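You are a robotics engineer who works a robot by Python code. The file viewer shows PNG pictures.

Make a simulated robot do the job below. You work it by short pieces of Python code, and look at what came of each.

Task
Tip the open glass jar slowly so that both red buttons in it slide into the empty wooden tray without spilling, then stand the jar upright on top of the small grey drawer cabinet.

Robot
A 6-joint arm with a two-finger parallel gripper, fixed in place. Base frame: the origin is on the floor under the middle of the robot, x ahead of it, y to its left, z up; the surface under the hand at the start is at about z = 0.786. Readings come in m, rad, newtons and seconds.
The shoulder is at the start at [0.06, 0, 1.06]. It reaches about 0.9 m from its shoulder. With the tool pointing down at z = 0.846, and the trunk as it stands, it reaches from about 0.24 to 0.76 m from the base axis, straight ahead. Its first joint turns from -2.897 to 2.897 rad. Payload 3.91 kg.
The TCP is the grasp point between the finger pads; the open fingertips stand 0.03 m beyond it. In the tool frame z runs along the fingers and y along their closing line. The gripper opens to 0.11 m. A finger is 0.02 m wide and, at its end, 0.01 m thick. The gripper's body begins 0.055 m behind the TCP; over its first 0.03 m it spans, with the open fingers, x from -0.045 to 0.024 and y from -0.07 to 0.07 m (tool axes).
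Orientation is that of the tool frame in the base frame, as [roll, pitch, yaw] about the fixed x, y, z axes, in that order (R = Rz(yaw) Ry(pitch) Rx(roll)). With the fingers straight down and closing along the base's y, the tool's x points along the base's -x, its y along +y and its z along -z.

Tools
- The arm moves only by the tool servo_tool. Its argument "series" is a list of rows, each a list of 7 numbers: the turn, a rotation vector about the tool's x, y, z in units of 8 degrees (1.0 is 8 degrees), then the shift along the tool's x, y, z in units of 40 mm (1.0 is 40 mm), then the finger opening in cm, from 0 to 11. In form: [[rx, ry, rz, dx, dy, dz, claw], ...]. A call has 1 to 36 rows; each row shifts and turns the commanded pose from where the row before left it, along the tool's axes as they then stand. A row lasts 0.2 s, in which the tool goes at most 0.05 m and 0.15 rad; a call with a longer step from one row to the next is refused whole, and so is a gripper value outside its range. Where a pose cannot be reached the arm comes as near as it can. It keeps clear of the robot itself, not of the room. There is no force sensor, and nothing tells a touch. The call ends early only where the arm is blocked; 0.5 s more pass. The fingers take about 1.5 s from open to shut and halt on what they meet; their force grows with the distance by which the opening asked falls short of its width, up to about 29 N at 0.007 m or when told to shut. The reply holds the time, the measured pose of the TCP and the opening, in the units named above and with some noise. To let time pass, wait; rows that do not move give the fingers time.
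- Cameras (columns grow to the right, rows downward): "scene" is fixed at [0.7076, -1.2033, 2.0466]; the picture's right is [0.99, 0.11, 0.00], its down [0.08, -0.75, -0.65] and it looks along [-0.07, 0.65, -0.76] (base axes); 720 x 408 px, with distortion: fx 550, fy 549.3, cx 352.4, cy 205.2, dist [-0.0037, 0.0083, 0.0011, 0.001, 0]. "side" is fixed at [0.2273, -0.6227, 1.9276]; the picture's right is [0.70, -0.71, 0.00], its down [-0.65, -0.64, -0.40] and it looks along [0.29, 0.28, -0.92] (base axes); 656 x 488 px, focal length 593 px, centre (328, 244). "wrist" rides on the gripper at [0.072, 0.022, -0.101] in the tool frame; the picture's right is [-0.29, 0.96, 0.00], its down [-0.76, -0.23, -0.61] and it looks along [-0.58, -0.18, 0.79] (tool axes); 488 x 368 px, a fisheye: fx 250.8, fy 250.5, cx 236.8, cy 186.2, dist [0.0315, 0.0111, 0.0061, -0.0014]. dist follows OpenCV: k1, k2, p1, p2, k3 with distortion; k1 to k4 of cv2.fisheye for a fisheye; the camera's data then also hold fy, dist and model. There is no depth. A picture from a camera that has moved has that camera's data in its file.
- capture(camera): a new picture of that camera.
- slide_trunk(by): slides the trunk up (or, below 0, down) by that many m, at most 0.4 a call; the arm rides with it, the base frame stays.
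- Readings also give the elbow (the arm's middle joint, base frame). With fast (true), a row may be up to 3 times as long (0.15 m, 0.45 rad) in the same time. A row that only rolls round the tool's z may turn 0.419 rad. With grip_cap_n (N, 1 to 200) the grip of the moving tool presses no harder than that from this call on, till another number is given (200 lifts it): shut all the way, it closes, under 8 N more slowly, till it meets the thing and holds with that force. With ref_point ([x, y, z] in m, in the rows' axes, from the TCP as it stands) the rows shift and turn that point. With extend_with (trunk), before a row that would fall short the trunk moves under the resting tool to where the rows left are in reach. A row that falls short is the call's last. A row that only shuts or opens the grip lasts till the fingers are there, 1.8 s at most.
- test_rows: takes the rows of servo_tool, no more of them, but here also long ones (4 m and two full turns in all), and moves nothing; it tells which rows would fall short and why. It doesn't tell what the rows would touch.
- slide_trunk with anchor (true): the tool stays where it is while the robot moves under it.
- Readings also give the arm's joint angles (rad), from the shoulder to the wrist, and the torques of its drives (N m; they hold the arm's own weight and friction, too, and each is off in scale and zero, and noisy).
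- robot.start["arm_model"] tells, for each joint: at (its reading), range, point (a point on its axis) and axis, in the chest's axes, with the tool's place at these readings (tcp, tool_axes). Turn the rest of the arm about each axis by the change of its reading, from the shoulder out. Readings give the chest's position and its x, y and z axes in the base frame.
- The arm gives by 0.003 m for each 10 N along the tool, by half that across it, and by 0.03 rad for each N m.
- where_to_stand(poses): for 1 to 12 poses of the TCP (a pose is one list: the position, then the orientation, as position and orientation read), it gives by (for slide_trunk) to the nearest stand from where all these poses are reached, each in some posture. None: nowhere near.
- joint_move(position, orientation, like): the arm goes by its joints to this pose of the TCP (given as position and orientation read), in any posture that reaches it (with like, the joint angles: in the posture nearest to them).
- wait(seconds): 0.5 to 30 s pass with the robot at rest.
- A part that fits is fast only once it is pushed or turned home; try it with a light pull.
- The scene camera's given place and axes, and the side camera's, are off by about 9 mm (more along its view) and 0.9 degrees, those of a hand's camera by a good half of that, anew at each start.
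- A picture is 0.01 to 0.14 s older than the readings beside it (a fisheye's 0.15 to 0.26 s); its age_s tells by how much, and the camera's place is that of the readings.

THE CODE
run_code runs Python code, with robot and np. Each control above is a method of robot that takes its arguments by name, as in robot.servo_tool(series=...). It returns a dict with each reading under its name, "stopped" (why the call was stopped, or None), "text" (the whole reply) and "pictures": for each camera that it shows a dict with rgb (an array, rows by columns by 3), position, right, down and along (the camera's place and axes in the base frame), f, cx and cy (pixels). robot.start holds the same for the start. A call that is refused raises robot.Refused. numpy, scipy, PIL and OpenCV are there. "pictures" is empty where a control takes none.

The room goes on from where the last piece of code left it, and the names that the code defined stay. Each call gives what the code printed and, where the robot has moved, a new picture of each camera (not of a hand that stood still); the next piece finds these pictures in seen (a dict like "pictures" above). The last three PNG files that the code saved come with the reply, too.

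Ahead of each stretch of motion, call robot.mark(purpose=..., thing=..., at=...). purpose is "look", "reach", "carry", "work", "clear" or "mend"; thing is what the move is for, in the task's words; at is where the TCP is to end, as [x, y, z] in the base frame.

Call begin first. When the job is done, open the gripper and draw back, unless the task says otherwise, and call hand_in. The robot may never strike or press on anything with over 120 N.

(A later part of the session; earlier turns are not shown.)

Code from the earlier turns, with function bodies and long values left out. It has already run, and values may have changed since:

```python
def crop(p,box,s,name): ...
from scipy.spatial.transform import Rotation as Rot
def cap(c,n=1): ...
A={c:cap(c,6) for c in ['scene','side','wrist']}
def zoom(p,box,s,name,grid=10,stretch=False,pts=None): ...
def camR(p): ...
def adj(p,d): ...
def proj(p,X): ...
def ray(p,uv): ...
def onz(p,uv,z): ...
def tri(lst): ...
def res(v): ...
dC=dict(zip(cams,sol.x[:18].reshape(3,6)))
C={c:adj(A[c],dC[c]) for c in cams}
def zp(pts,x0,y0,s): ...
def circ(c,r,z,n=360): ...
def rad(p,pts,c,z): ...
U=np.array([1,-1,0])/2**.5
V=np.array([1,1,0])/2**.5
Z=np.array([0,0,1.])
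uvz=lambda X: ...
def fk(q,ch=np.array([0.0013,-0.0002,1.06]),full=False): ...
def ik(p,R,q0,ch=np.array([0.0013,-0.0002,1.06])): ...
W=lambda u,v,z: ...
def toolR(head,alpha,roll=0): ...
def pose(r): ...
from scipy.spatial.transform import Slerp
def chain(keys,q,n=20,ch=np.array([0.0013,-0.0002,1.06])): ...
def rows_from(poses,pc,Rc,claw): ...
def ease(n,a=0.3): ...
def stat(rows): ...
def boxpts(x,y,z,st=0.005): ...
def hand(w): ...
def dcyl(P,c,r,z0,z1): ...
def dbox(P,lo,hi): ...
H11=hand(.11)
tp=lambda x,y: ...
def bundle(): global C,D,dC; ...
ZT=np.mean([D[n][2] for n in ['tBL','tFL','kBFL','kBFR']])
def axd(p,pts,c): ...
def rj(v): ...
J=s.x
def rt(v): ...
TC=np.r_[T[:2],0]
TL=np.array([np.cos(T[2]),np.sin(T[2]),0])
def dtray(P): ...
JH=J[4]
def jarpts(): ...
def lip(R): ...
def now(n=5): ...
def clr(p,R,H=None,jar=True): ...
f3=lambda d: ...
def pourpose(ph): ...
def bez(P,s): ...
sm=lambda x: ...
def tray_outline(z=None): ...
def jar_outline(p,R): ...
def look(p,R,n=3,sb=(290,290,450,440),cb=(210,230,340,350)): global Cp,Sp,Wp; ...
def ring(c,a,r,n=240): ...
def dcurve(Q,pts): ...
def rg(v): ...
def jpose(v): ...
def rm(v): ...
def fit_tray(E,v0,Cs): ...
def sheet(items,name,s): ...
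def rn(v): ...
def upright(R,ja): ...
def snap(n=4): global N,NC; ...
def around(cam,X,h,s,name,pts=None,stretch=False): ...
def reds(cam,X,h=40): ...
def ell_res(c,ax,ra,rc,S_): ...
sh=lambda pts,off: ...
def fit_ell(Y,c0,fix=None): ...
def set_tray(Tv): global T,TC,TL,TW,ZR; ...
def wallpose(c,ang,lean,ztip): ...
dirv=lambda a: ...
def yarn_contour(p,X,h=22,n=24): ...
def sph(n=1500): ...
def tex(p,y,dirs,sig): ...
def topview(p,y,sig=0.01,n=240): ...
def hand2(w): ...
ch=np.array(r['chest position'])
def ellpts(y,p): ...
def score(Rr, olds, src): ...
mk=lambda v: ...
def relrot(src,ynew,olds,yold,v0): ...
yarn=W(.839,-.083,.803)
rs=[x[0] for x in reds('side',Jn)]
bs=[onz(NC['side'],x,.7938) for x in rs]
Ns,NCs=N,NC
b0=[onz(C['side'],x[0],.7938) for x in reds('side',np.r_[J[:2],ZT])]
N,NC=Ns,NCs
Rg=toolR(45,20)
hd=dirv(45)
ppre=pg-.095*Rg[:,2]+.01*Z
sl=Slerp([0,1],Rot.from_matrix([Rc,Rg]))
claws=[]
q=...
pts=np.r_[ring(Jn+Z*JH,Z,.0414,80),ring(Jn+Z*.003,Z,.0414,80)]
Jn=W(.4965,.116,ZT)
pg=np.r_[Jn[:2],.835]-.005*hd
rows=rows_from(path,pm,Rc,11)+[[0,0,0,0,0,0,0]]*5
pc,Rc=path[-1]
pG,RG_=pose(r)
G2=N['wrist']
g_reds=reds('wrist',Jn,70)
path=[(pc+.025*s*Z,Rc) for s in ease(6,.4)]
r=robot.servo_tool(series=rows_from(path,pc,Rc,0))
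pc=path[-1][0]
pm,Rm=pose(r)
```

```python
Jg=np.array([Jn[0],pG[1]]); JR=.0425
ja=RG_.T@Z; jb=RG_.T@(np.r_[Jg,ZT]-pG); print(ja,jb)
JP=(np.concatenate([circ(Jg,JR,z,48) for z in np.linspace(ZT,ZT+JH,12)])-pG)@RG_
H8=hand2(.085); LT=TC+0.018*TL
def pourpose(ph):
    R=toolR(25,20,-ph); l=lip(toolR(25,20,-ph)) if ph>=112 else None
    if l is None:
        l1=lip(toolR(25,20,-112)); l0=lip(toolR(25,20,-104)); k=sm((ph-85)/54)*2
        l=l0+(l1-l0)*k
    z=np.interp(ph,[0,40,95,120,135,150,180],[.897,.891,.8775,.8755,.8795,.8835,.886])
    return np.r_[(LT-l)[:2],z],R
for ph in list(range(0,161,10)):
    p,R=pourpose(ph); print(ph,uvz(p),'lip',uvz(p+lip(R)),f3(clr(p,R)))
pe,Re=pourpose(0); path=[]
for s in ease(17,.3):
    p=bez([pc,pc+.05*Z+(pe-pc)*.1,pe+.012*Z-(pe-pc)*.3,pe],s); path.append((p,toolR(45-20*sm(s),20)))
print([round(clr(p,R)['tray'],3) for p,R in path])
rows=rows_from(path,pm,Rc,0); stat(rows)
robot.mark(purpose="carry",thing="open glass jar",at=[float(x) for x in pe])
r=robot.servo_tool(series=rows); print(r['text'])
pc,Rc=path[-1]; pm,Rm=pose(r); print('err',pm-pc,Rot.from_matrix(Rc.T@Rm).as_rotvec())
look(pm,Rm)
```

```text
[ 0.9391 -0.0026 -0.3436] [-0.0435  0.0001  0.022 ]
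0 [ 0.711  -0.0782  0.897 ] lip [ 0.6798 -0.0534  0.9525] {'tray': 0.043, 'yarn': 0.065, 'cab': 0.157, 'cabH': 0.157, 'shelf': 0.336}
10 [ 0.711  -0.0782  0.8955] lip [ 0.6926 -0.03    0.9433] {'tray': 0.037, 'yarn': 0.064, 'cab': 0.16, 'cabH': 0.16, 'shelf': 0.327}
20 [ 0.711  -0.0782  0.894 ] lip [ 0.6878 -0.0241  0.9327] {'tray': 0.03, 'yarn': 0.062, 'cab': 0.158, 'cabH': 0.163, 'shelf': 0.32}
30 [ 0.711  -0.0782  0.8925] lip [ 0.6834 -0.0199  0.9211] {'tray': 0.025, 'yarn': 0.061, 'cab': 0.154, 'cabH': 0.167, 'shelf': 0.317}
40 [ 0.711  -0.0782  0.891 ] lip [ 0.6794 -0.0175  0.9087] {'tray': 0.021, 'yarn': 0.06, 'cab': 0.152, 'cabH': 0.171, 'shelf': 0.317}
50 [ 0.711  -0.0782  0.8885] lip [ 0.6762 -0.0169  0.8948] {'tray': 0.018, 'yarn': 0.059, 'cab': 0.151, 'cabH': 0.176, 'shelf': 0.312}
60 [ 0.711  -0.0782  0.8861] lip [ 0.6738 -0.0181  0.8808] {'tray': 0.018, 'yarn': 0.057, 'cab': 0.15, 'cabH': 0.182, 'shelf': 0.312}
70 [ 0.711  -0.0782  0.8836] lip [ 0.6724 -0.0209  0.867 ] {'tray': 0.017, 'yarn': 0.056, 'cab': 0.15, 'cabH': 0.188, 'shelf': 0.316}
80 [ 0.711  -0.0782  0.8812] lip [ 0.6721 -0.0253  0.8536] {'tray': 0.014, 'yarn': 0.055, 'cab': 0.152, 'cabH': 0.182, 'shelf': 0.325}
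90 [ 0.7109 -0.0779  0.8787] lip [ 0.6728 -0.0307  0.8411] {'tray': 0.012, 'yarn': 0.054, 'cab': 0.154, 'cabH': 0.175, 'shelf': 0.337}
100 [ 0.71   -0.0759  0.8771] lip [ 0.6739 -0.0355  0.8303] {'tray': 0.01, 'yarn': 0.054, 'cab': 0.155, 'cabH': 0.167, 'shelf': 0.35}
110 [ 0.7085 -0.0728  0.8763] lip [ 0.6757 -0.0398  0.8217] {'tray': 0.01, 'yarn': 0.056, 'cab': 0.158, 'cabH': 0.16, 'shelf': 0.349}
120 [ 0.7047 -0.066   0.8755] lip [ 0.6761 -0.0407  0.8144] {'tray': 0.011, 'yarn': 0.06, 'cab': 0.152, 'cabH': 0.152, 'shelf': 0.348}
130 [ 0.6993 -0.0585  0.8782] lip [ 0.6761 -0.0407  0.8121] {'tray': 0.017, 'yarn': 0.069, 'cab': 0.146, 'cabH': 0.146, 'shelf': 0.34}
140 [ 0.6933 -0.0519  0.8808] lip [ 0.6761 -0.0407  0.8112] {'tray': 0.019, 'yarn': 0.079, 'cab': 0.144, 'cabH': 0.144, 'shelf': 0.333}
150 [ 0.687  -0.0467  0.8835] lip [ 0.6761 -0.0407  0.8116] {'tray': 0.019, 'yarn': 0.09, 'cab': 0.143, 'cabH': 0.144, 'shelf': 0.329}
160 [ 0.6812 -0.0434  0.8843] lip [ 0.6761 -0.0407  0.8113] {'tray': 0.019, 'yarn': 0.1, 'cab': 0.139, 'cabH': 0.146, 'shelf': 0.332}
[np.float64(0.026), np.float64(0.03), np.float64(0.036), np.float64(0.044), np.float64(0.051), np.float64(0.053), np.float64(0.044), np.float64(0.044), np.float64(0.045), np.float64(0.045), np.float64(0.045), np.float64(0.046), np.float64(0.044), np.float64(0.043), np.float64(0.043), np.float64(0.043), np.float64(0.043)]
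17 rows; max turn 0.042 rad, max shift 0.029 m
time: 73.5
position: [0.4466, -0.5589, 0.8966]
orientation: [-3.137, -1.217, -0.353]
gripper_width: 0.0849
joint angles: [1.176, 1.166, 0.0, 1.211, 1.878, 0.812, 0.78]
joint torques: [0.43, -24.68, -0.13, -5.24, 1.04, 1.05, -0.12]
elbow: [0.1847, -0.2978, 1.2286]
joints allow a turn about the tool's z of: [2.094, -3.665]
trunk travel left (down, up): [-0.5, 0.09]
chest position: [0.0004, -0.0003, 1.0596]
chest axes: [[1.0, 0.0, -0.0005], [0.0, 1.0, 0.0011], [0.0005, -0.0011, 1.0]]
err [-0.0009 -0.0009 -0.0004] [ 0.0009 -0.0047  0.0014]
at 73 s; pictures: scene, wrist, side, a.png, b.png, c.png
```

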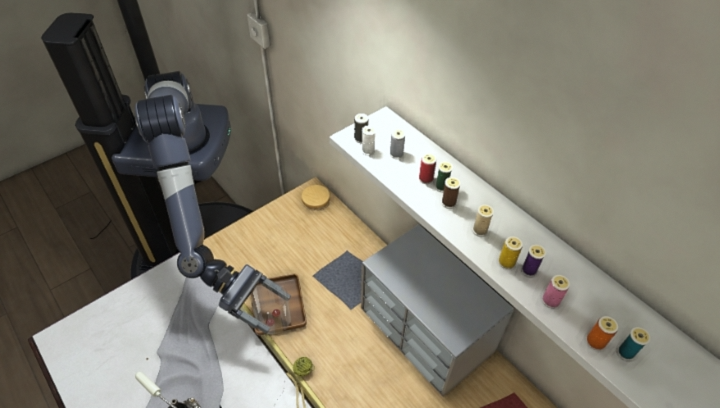

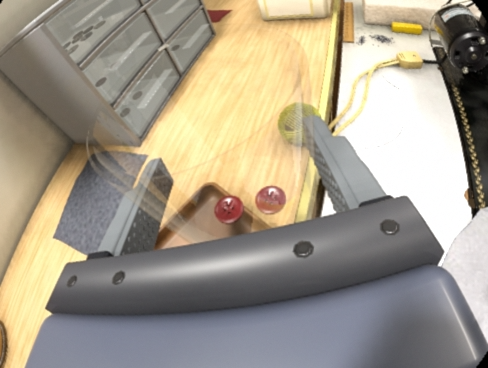

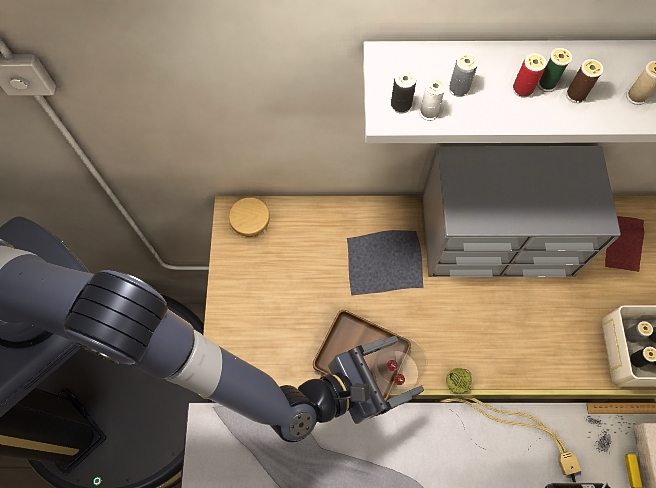

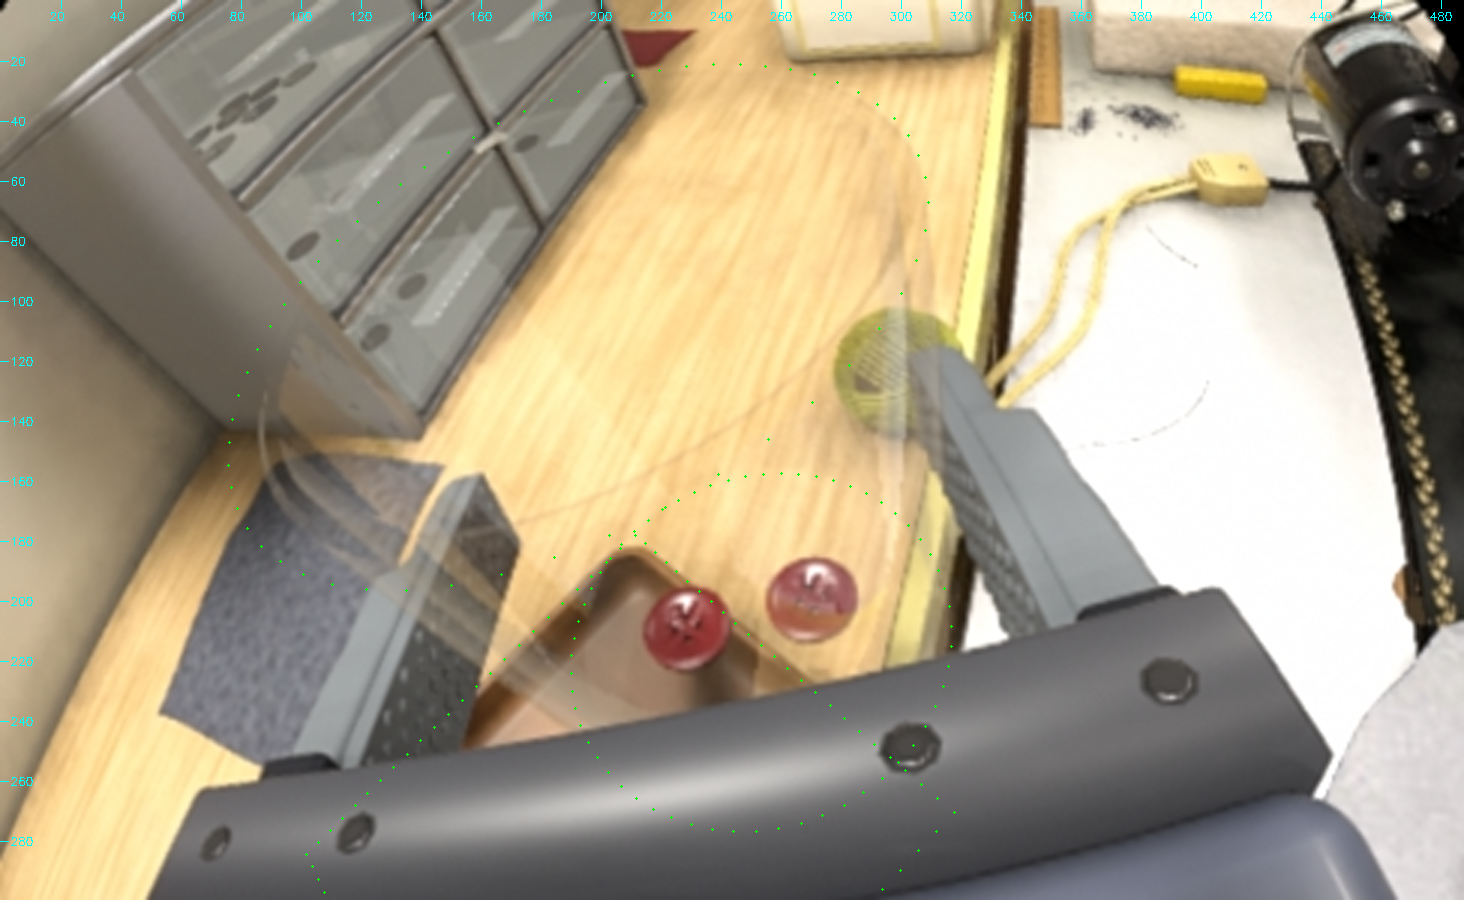

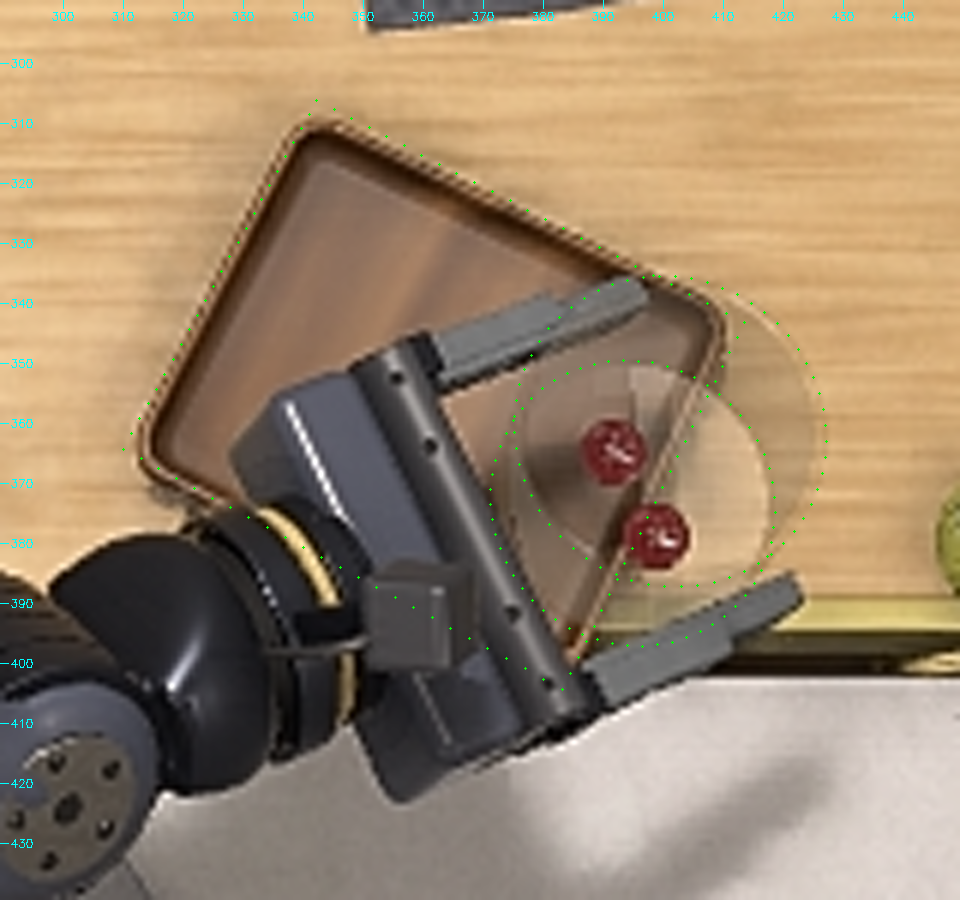

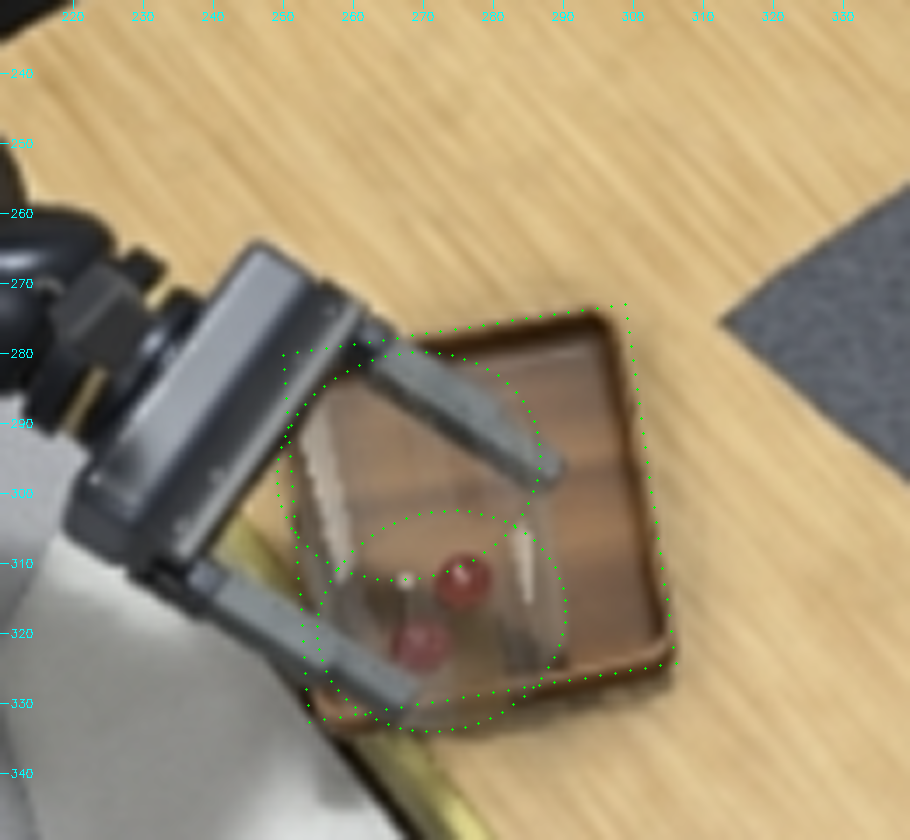

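```python
path=[pourpose(92*s) for s in ease(30,.18)]
rows=rows_from(path,pm,Rc,0); stat(rows)
robot.mark(purpose="work",thing="open glass jar",at=[float(x) for x in path[-1][0]])
r=robot.servo_tool(series=rows); print(r['text'])
pc,Rc=path[-1]; pm,Rm=pose(r); print('err',pm-pc,Rot.from_matrix(Rc.T@Rm).as_rotvec()); PH=92
look(pm,Rm)
```

```text
30 rows; max turn 0.064 rad, max shift 0.001 m
time: 79.7
position: [0.4485, -0.5566, 0.8776]
orientation: [1.919, 0.032, 1.234]
gripper_width: 0.0849
joint angles: [1.173, 1.206, 0.0, 1.201, 1.915, 0.82, -0.871]
joint torques: [0.23, -25.27, -0.02, -4.99, 1.02, 1.04, -0.08]
elbow: [0.1884, -0.304, 1.2177]
joints allow a turn about the tool's z of: [3.84, -2.094]
trunk travel left (down, up): [-0.5, 0.09]
chest position: [0.0004, -0.0003, 1.0596]
chest axes: [[1.0, 0.0, -0.0005], [0.0, 1.0, 0.0011], [0.0005, -0.0011, 1.0]]
err [ 0.0008  0.0009 -0.0006] [-0.0011  0.0006  0.0006]
at 80 s; pictures: scene, wrist, side, a.png, b.png, c.png
```

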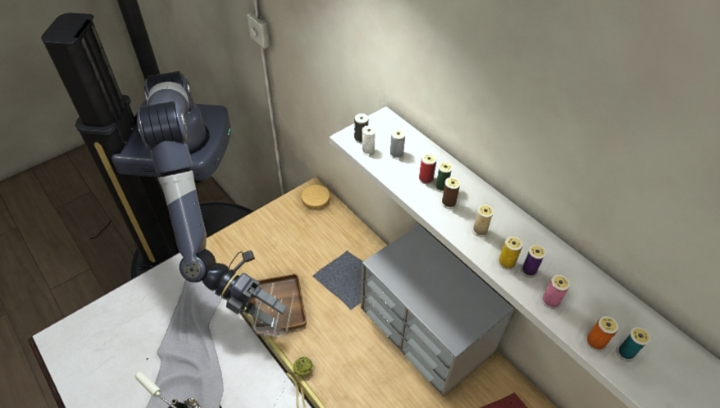

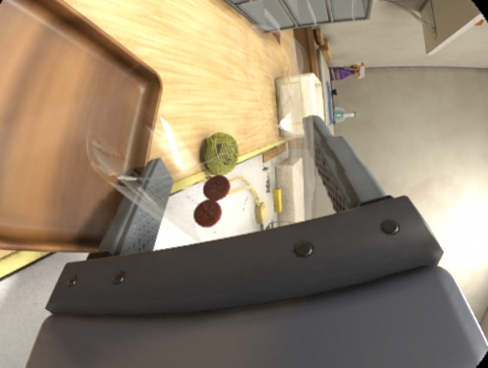

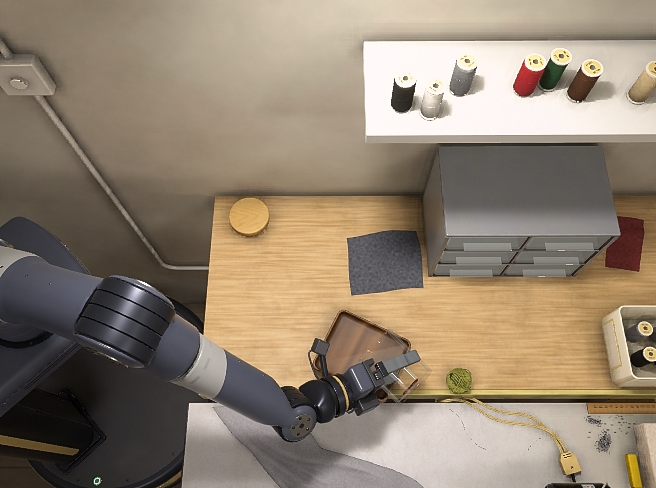

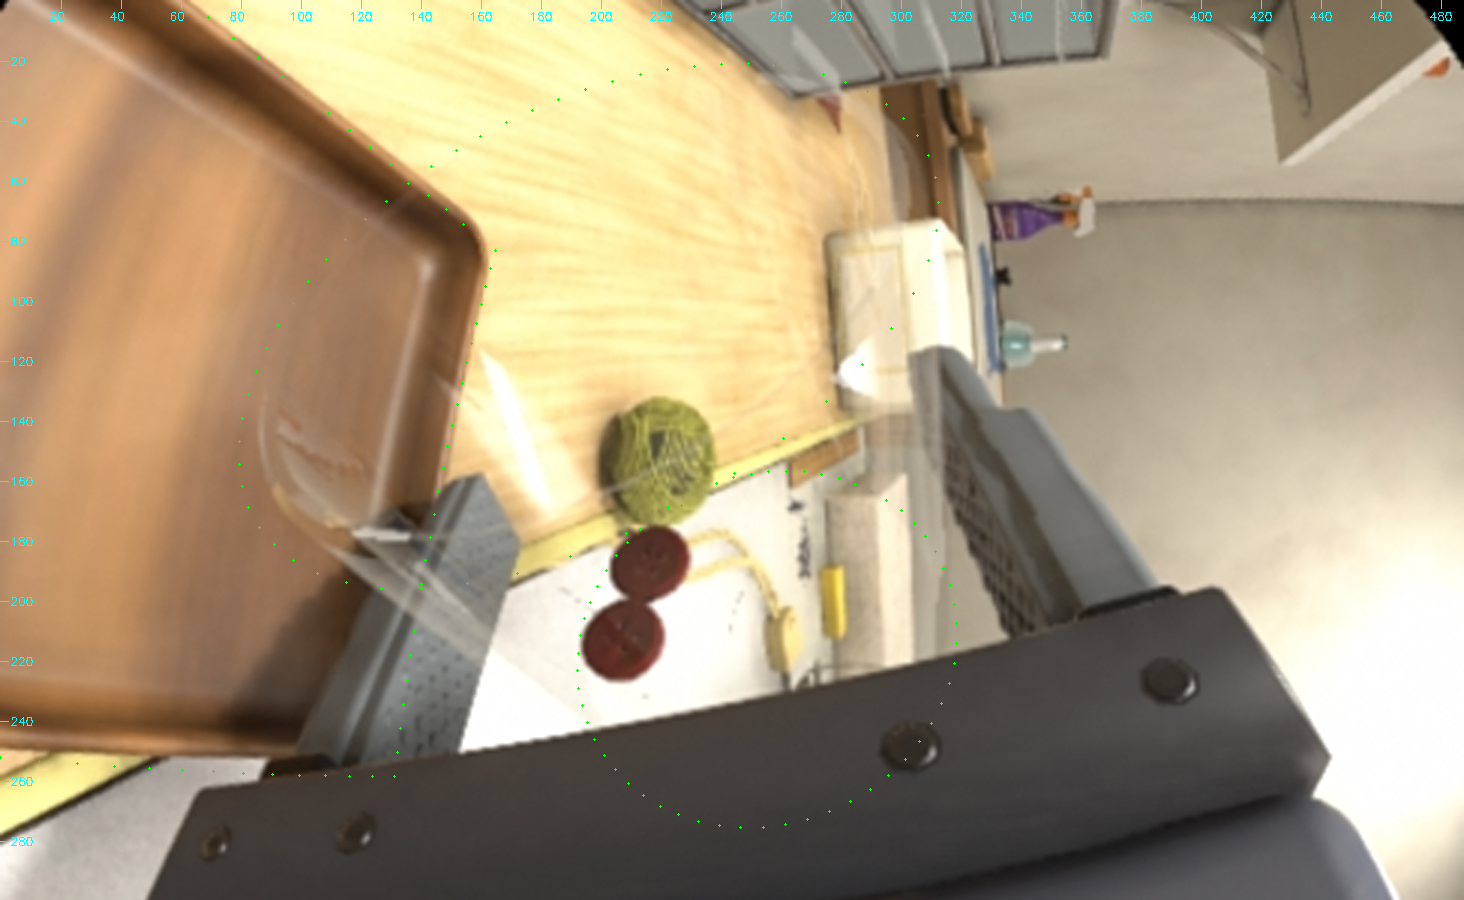

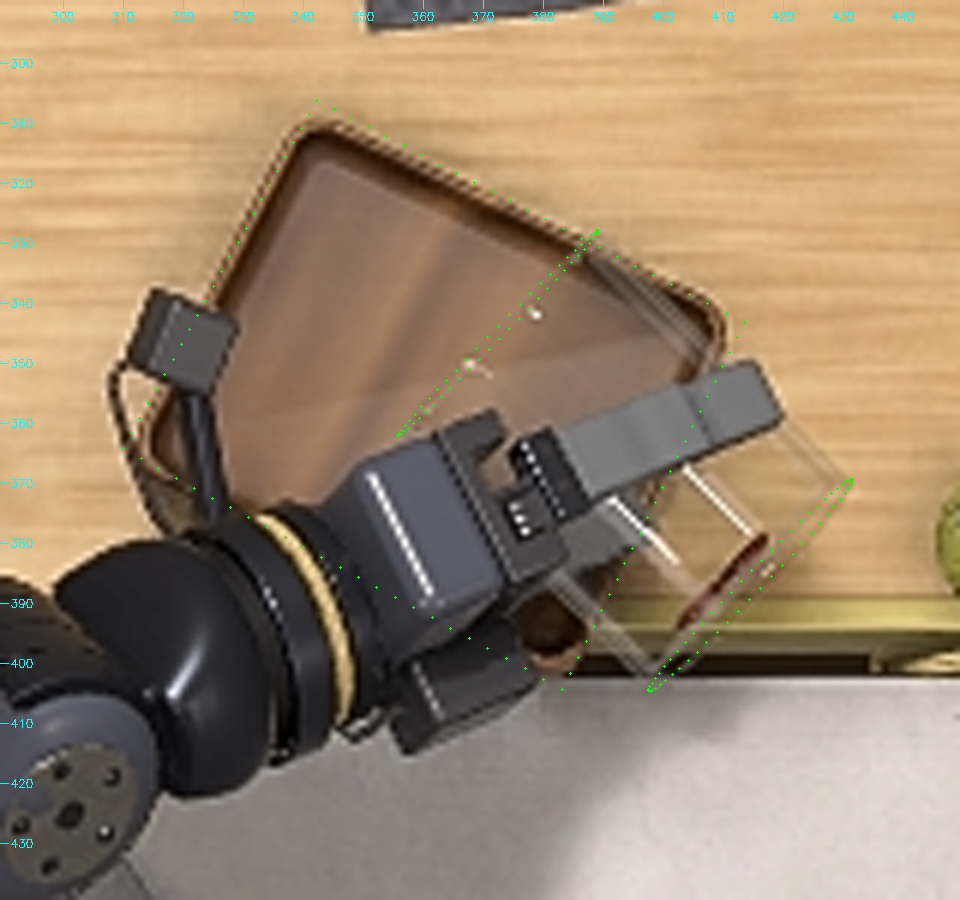

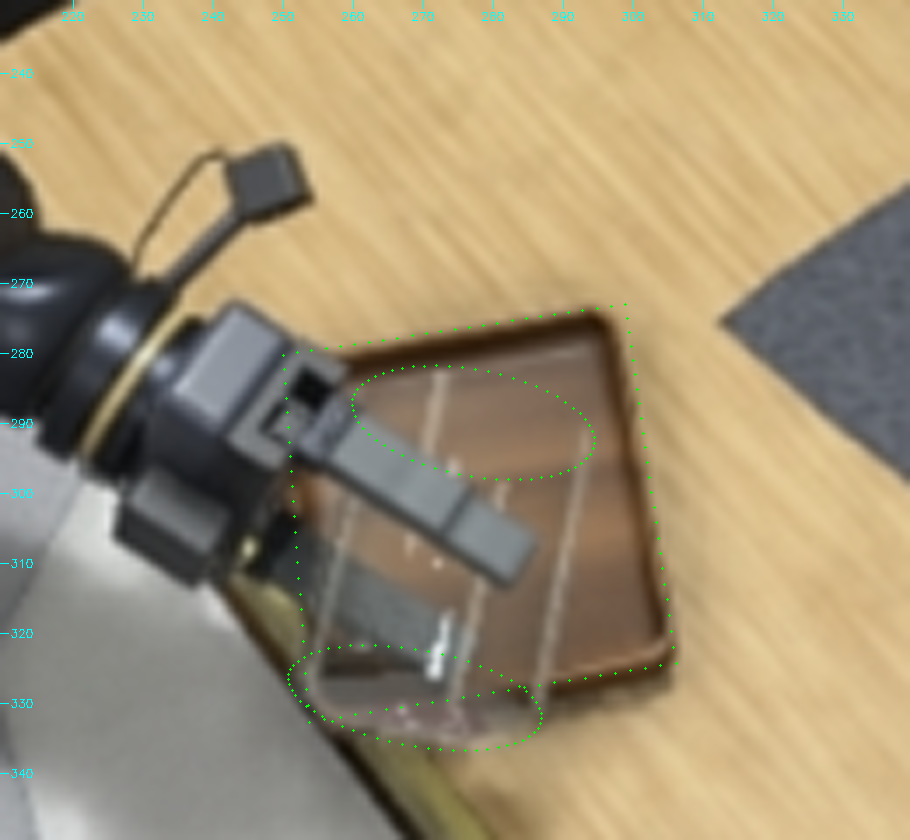

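```python
path=[pourpose(92+(130-92)*s) for s in ease(28,.15)]
rows=rows_from(path,pc,Rc,0); stat(rows)
robot.mark(purpose="work",thing="open glass jar",at=[float(x) for x in path[-1][0]])
r=robot.servo_tool(series=rows); print(r['text'])
pc,Rc=path[-1]; pm,Rm=pose(r); print('err',pm-pc,Rot.from_matrix(Rc.T@Rm).as_rotvec()); PH=130
look(pm,Rm)
```

```text
28 rows; max turn 0.027 rad, max shift 0.001 m
time: 85.5
position: [0.4523, -0.5352, 0.876]
orientation: [2.02, 0.647, 1.504]
gripper_width: 0.0849
joint angles: [1.145, 1.173, 0.0, 1.281, 1.981, 0.815, -1.604]
joint torques: [0.31, -24.46, -0.26, -4.68, 0.75, 1.07, 0.0]
elbow: [0.1938, -0.2946, 1.2288]
joints allow a turn about the tool's z of: [4.538, -1.396]
trunk travel left (down, up): [-0.5, 0.09]
chest position: [0.0004, -0.0002, 1.0596]
chest axes: [[1.0, 0.0, -0.0005], [0.0, 1.0, 0.001], [0.0005, -0.001, 1.0]]
err [-0.0008  0.0007 -0.0022] [0.004  0.0027 0.0004]
at 86 s; pictures: scene, wrist, side, a.png, b.png, c.png
```

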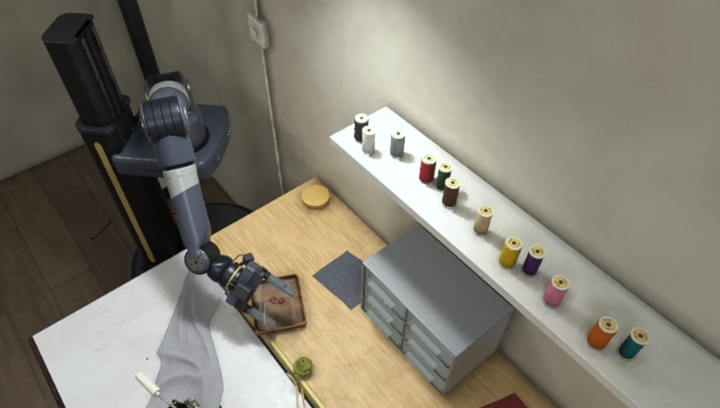

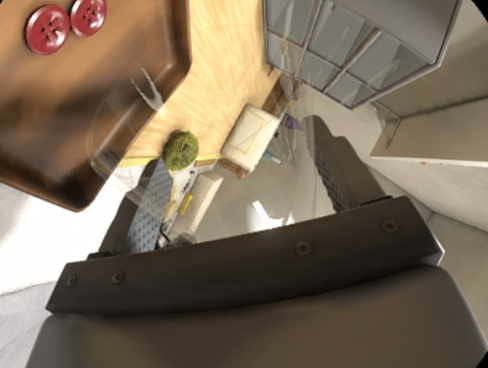

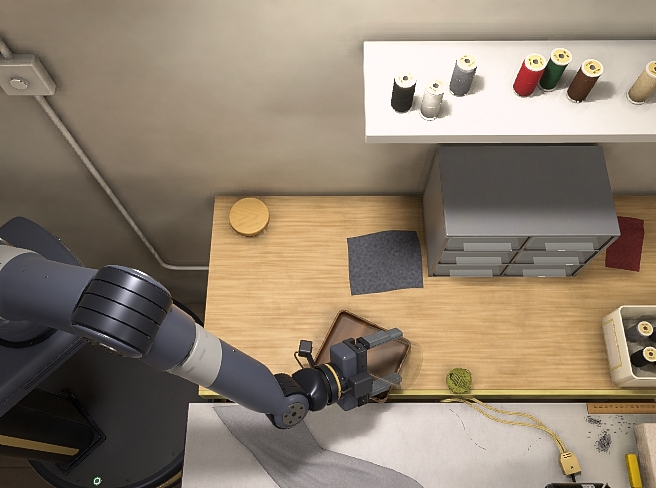

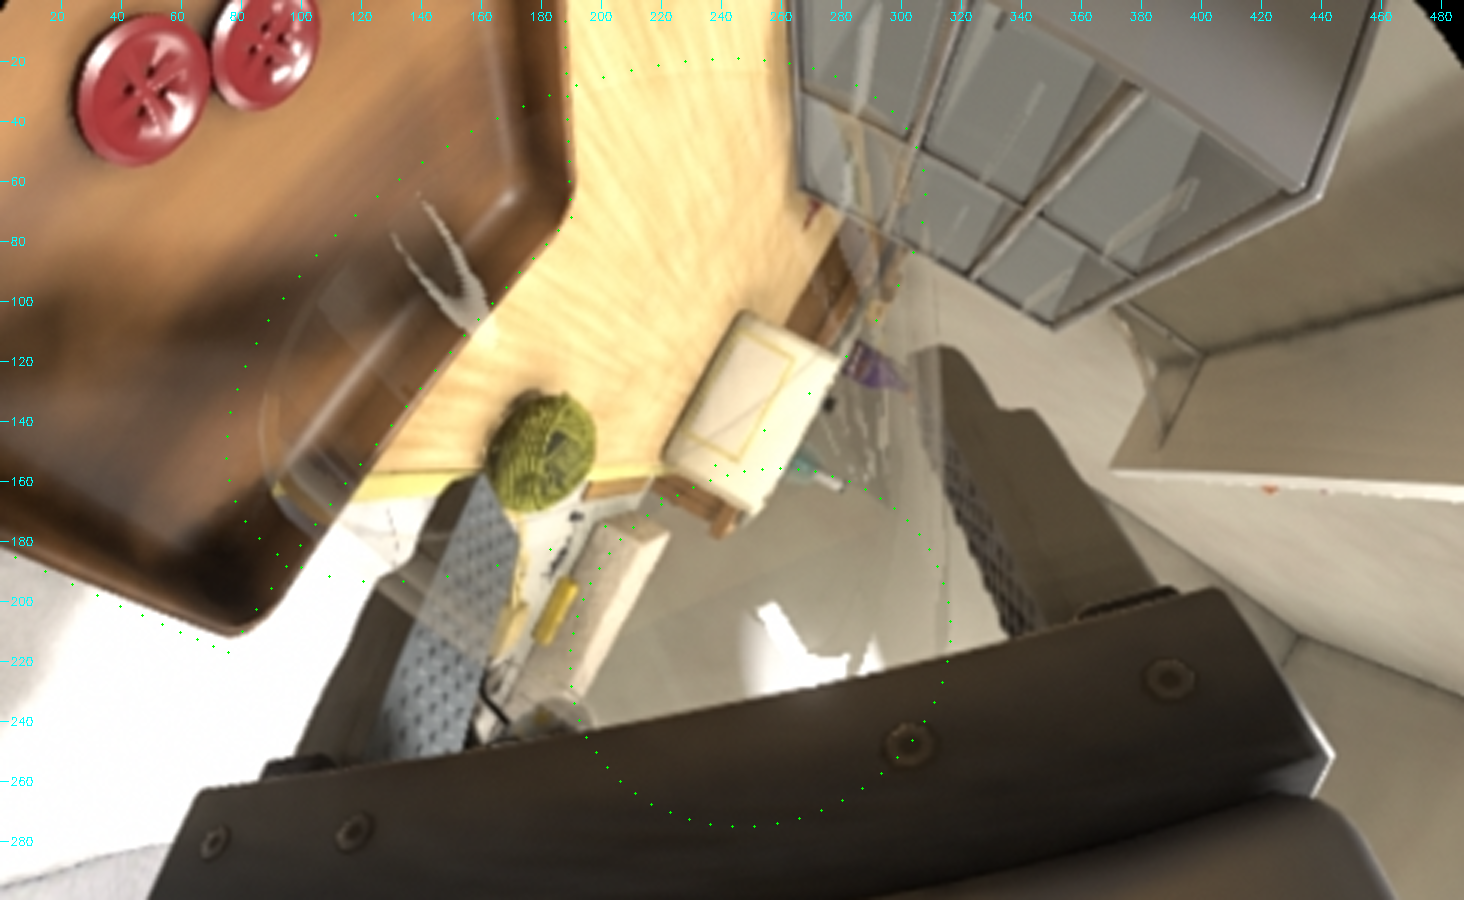

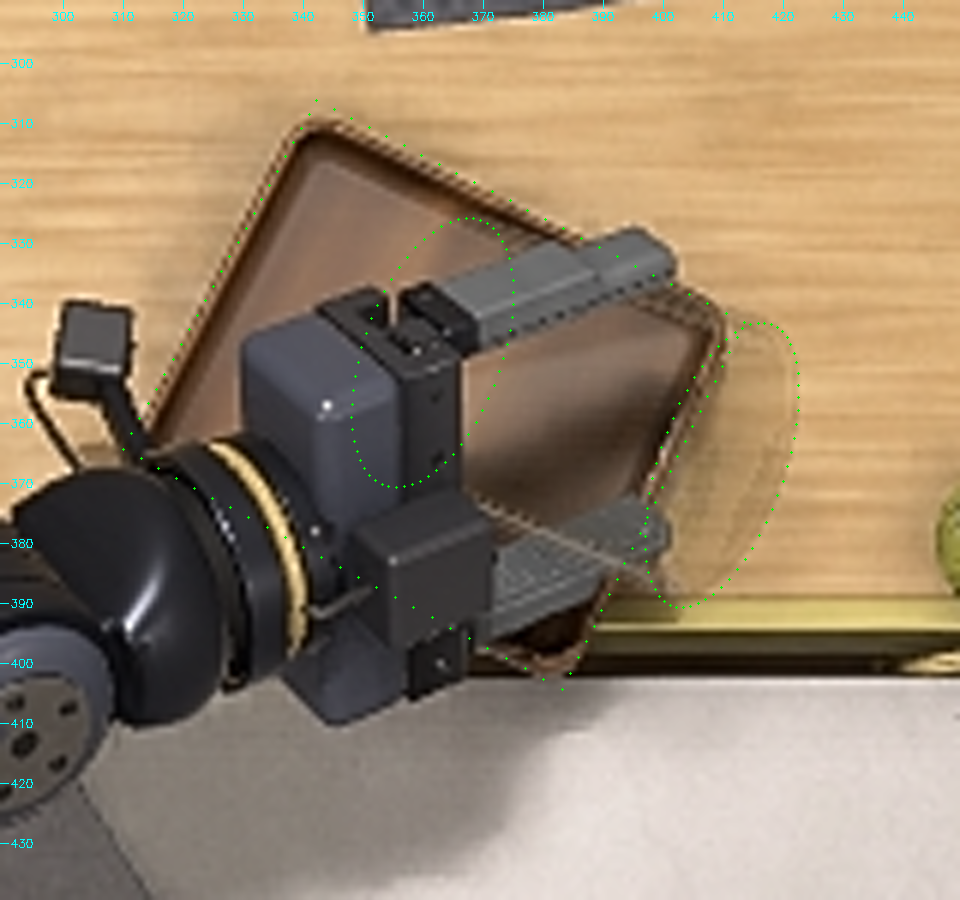

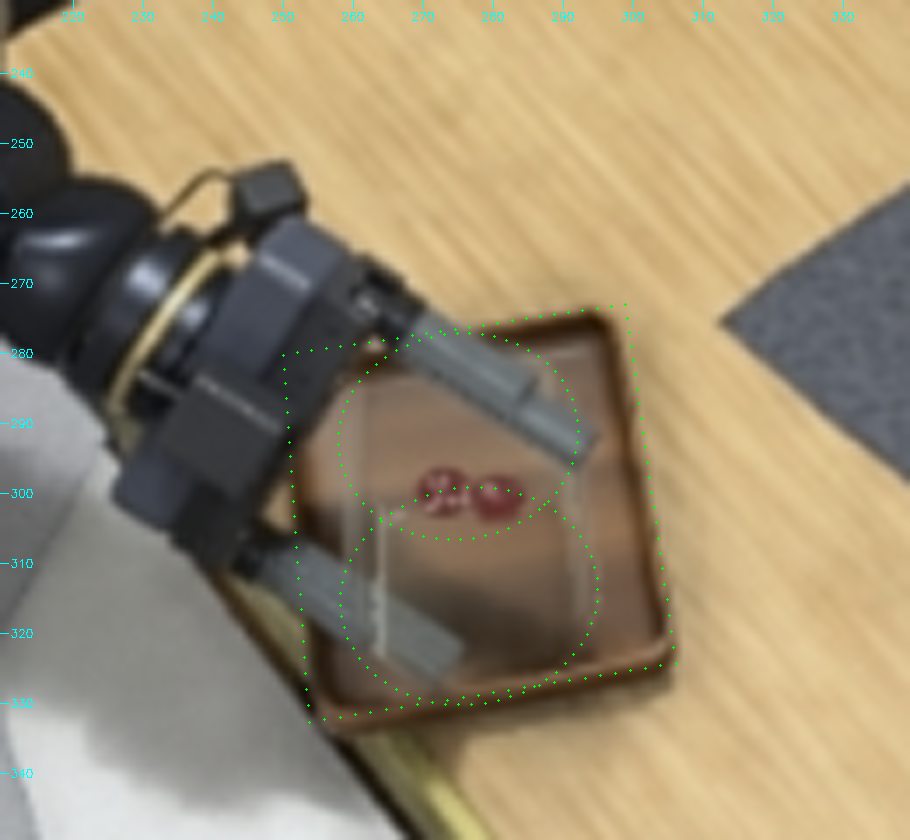

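```python
print('buttons',[uvz(tri([(Wp,a_),(Cp,b_)])) for a_,b_ in [((47.5,29.5),(273.1,299.7)),((88.5,13),(280.2,300.7))]])
Wp2=adj(cap('wrist',8),dC['wrist'])
def onv(p,uv,v):
    d=ray(p,uv); return p['position']+d*(v-p['position']@V)/(d@V)
for n,uv in dict(corner=(370.5,156),root=(401,118),tip=(387,148),bottom=(371,100),wall_line=(487,97),edge=(487,162)).items():
    print(n,'on wall',uvz(onv(Wp2,uv,.3186)),'on underside',uvz(onz(Wp2,uv,1.236)),'on front',uvz(onv(Wp2,uv,.16)))
zoom(Wp2,(340,60,488,190),8,'a.png',stretch=True)
zoom(A['scene'],(320,120,440,270),8,'b.png',stretch=True)
```

```text
buttons [array([ 0.6434, -0.0345,  0.7948]), array([ 0.6575, -0.0214,  0.7951])]
corner on wall [2.2674 0.3186 1.5048] on underside [1.5337 0.1632 1.236 ] on front [1.5185 0.16   1.2304]
root on wall [1.4161 0.3186 1.2292] on underside [1.4326 0.3256 1.236 ] on front [1.0451 0.16   1.0772]
tip on wall [1.8539 0.3186 1.4147] on underside [1.4229 0.1977 1.236 ] on front [1.2885 0.16   1.1803]
bottom on wall [1.4403 0.3186 1.1066] on underside [1.9461 0.5287 1.236 ] on front [1.0586 0.16   1.009 ]
wall_line on wall [1.0155 0.3186 1.231 ] on underside [1.0218 0.3238 1.236 ] on front [0.8223 0.16   1.0782]
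edge on wall [1.2372 0.3186 1.508 ] on underside [0.9496 0.1622 1.236 ] on front [0.9456 0.16   1.2322]
at 86 s; pictures: a.png, b.png
```

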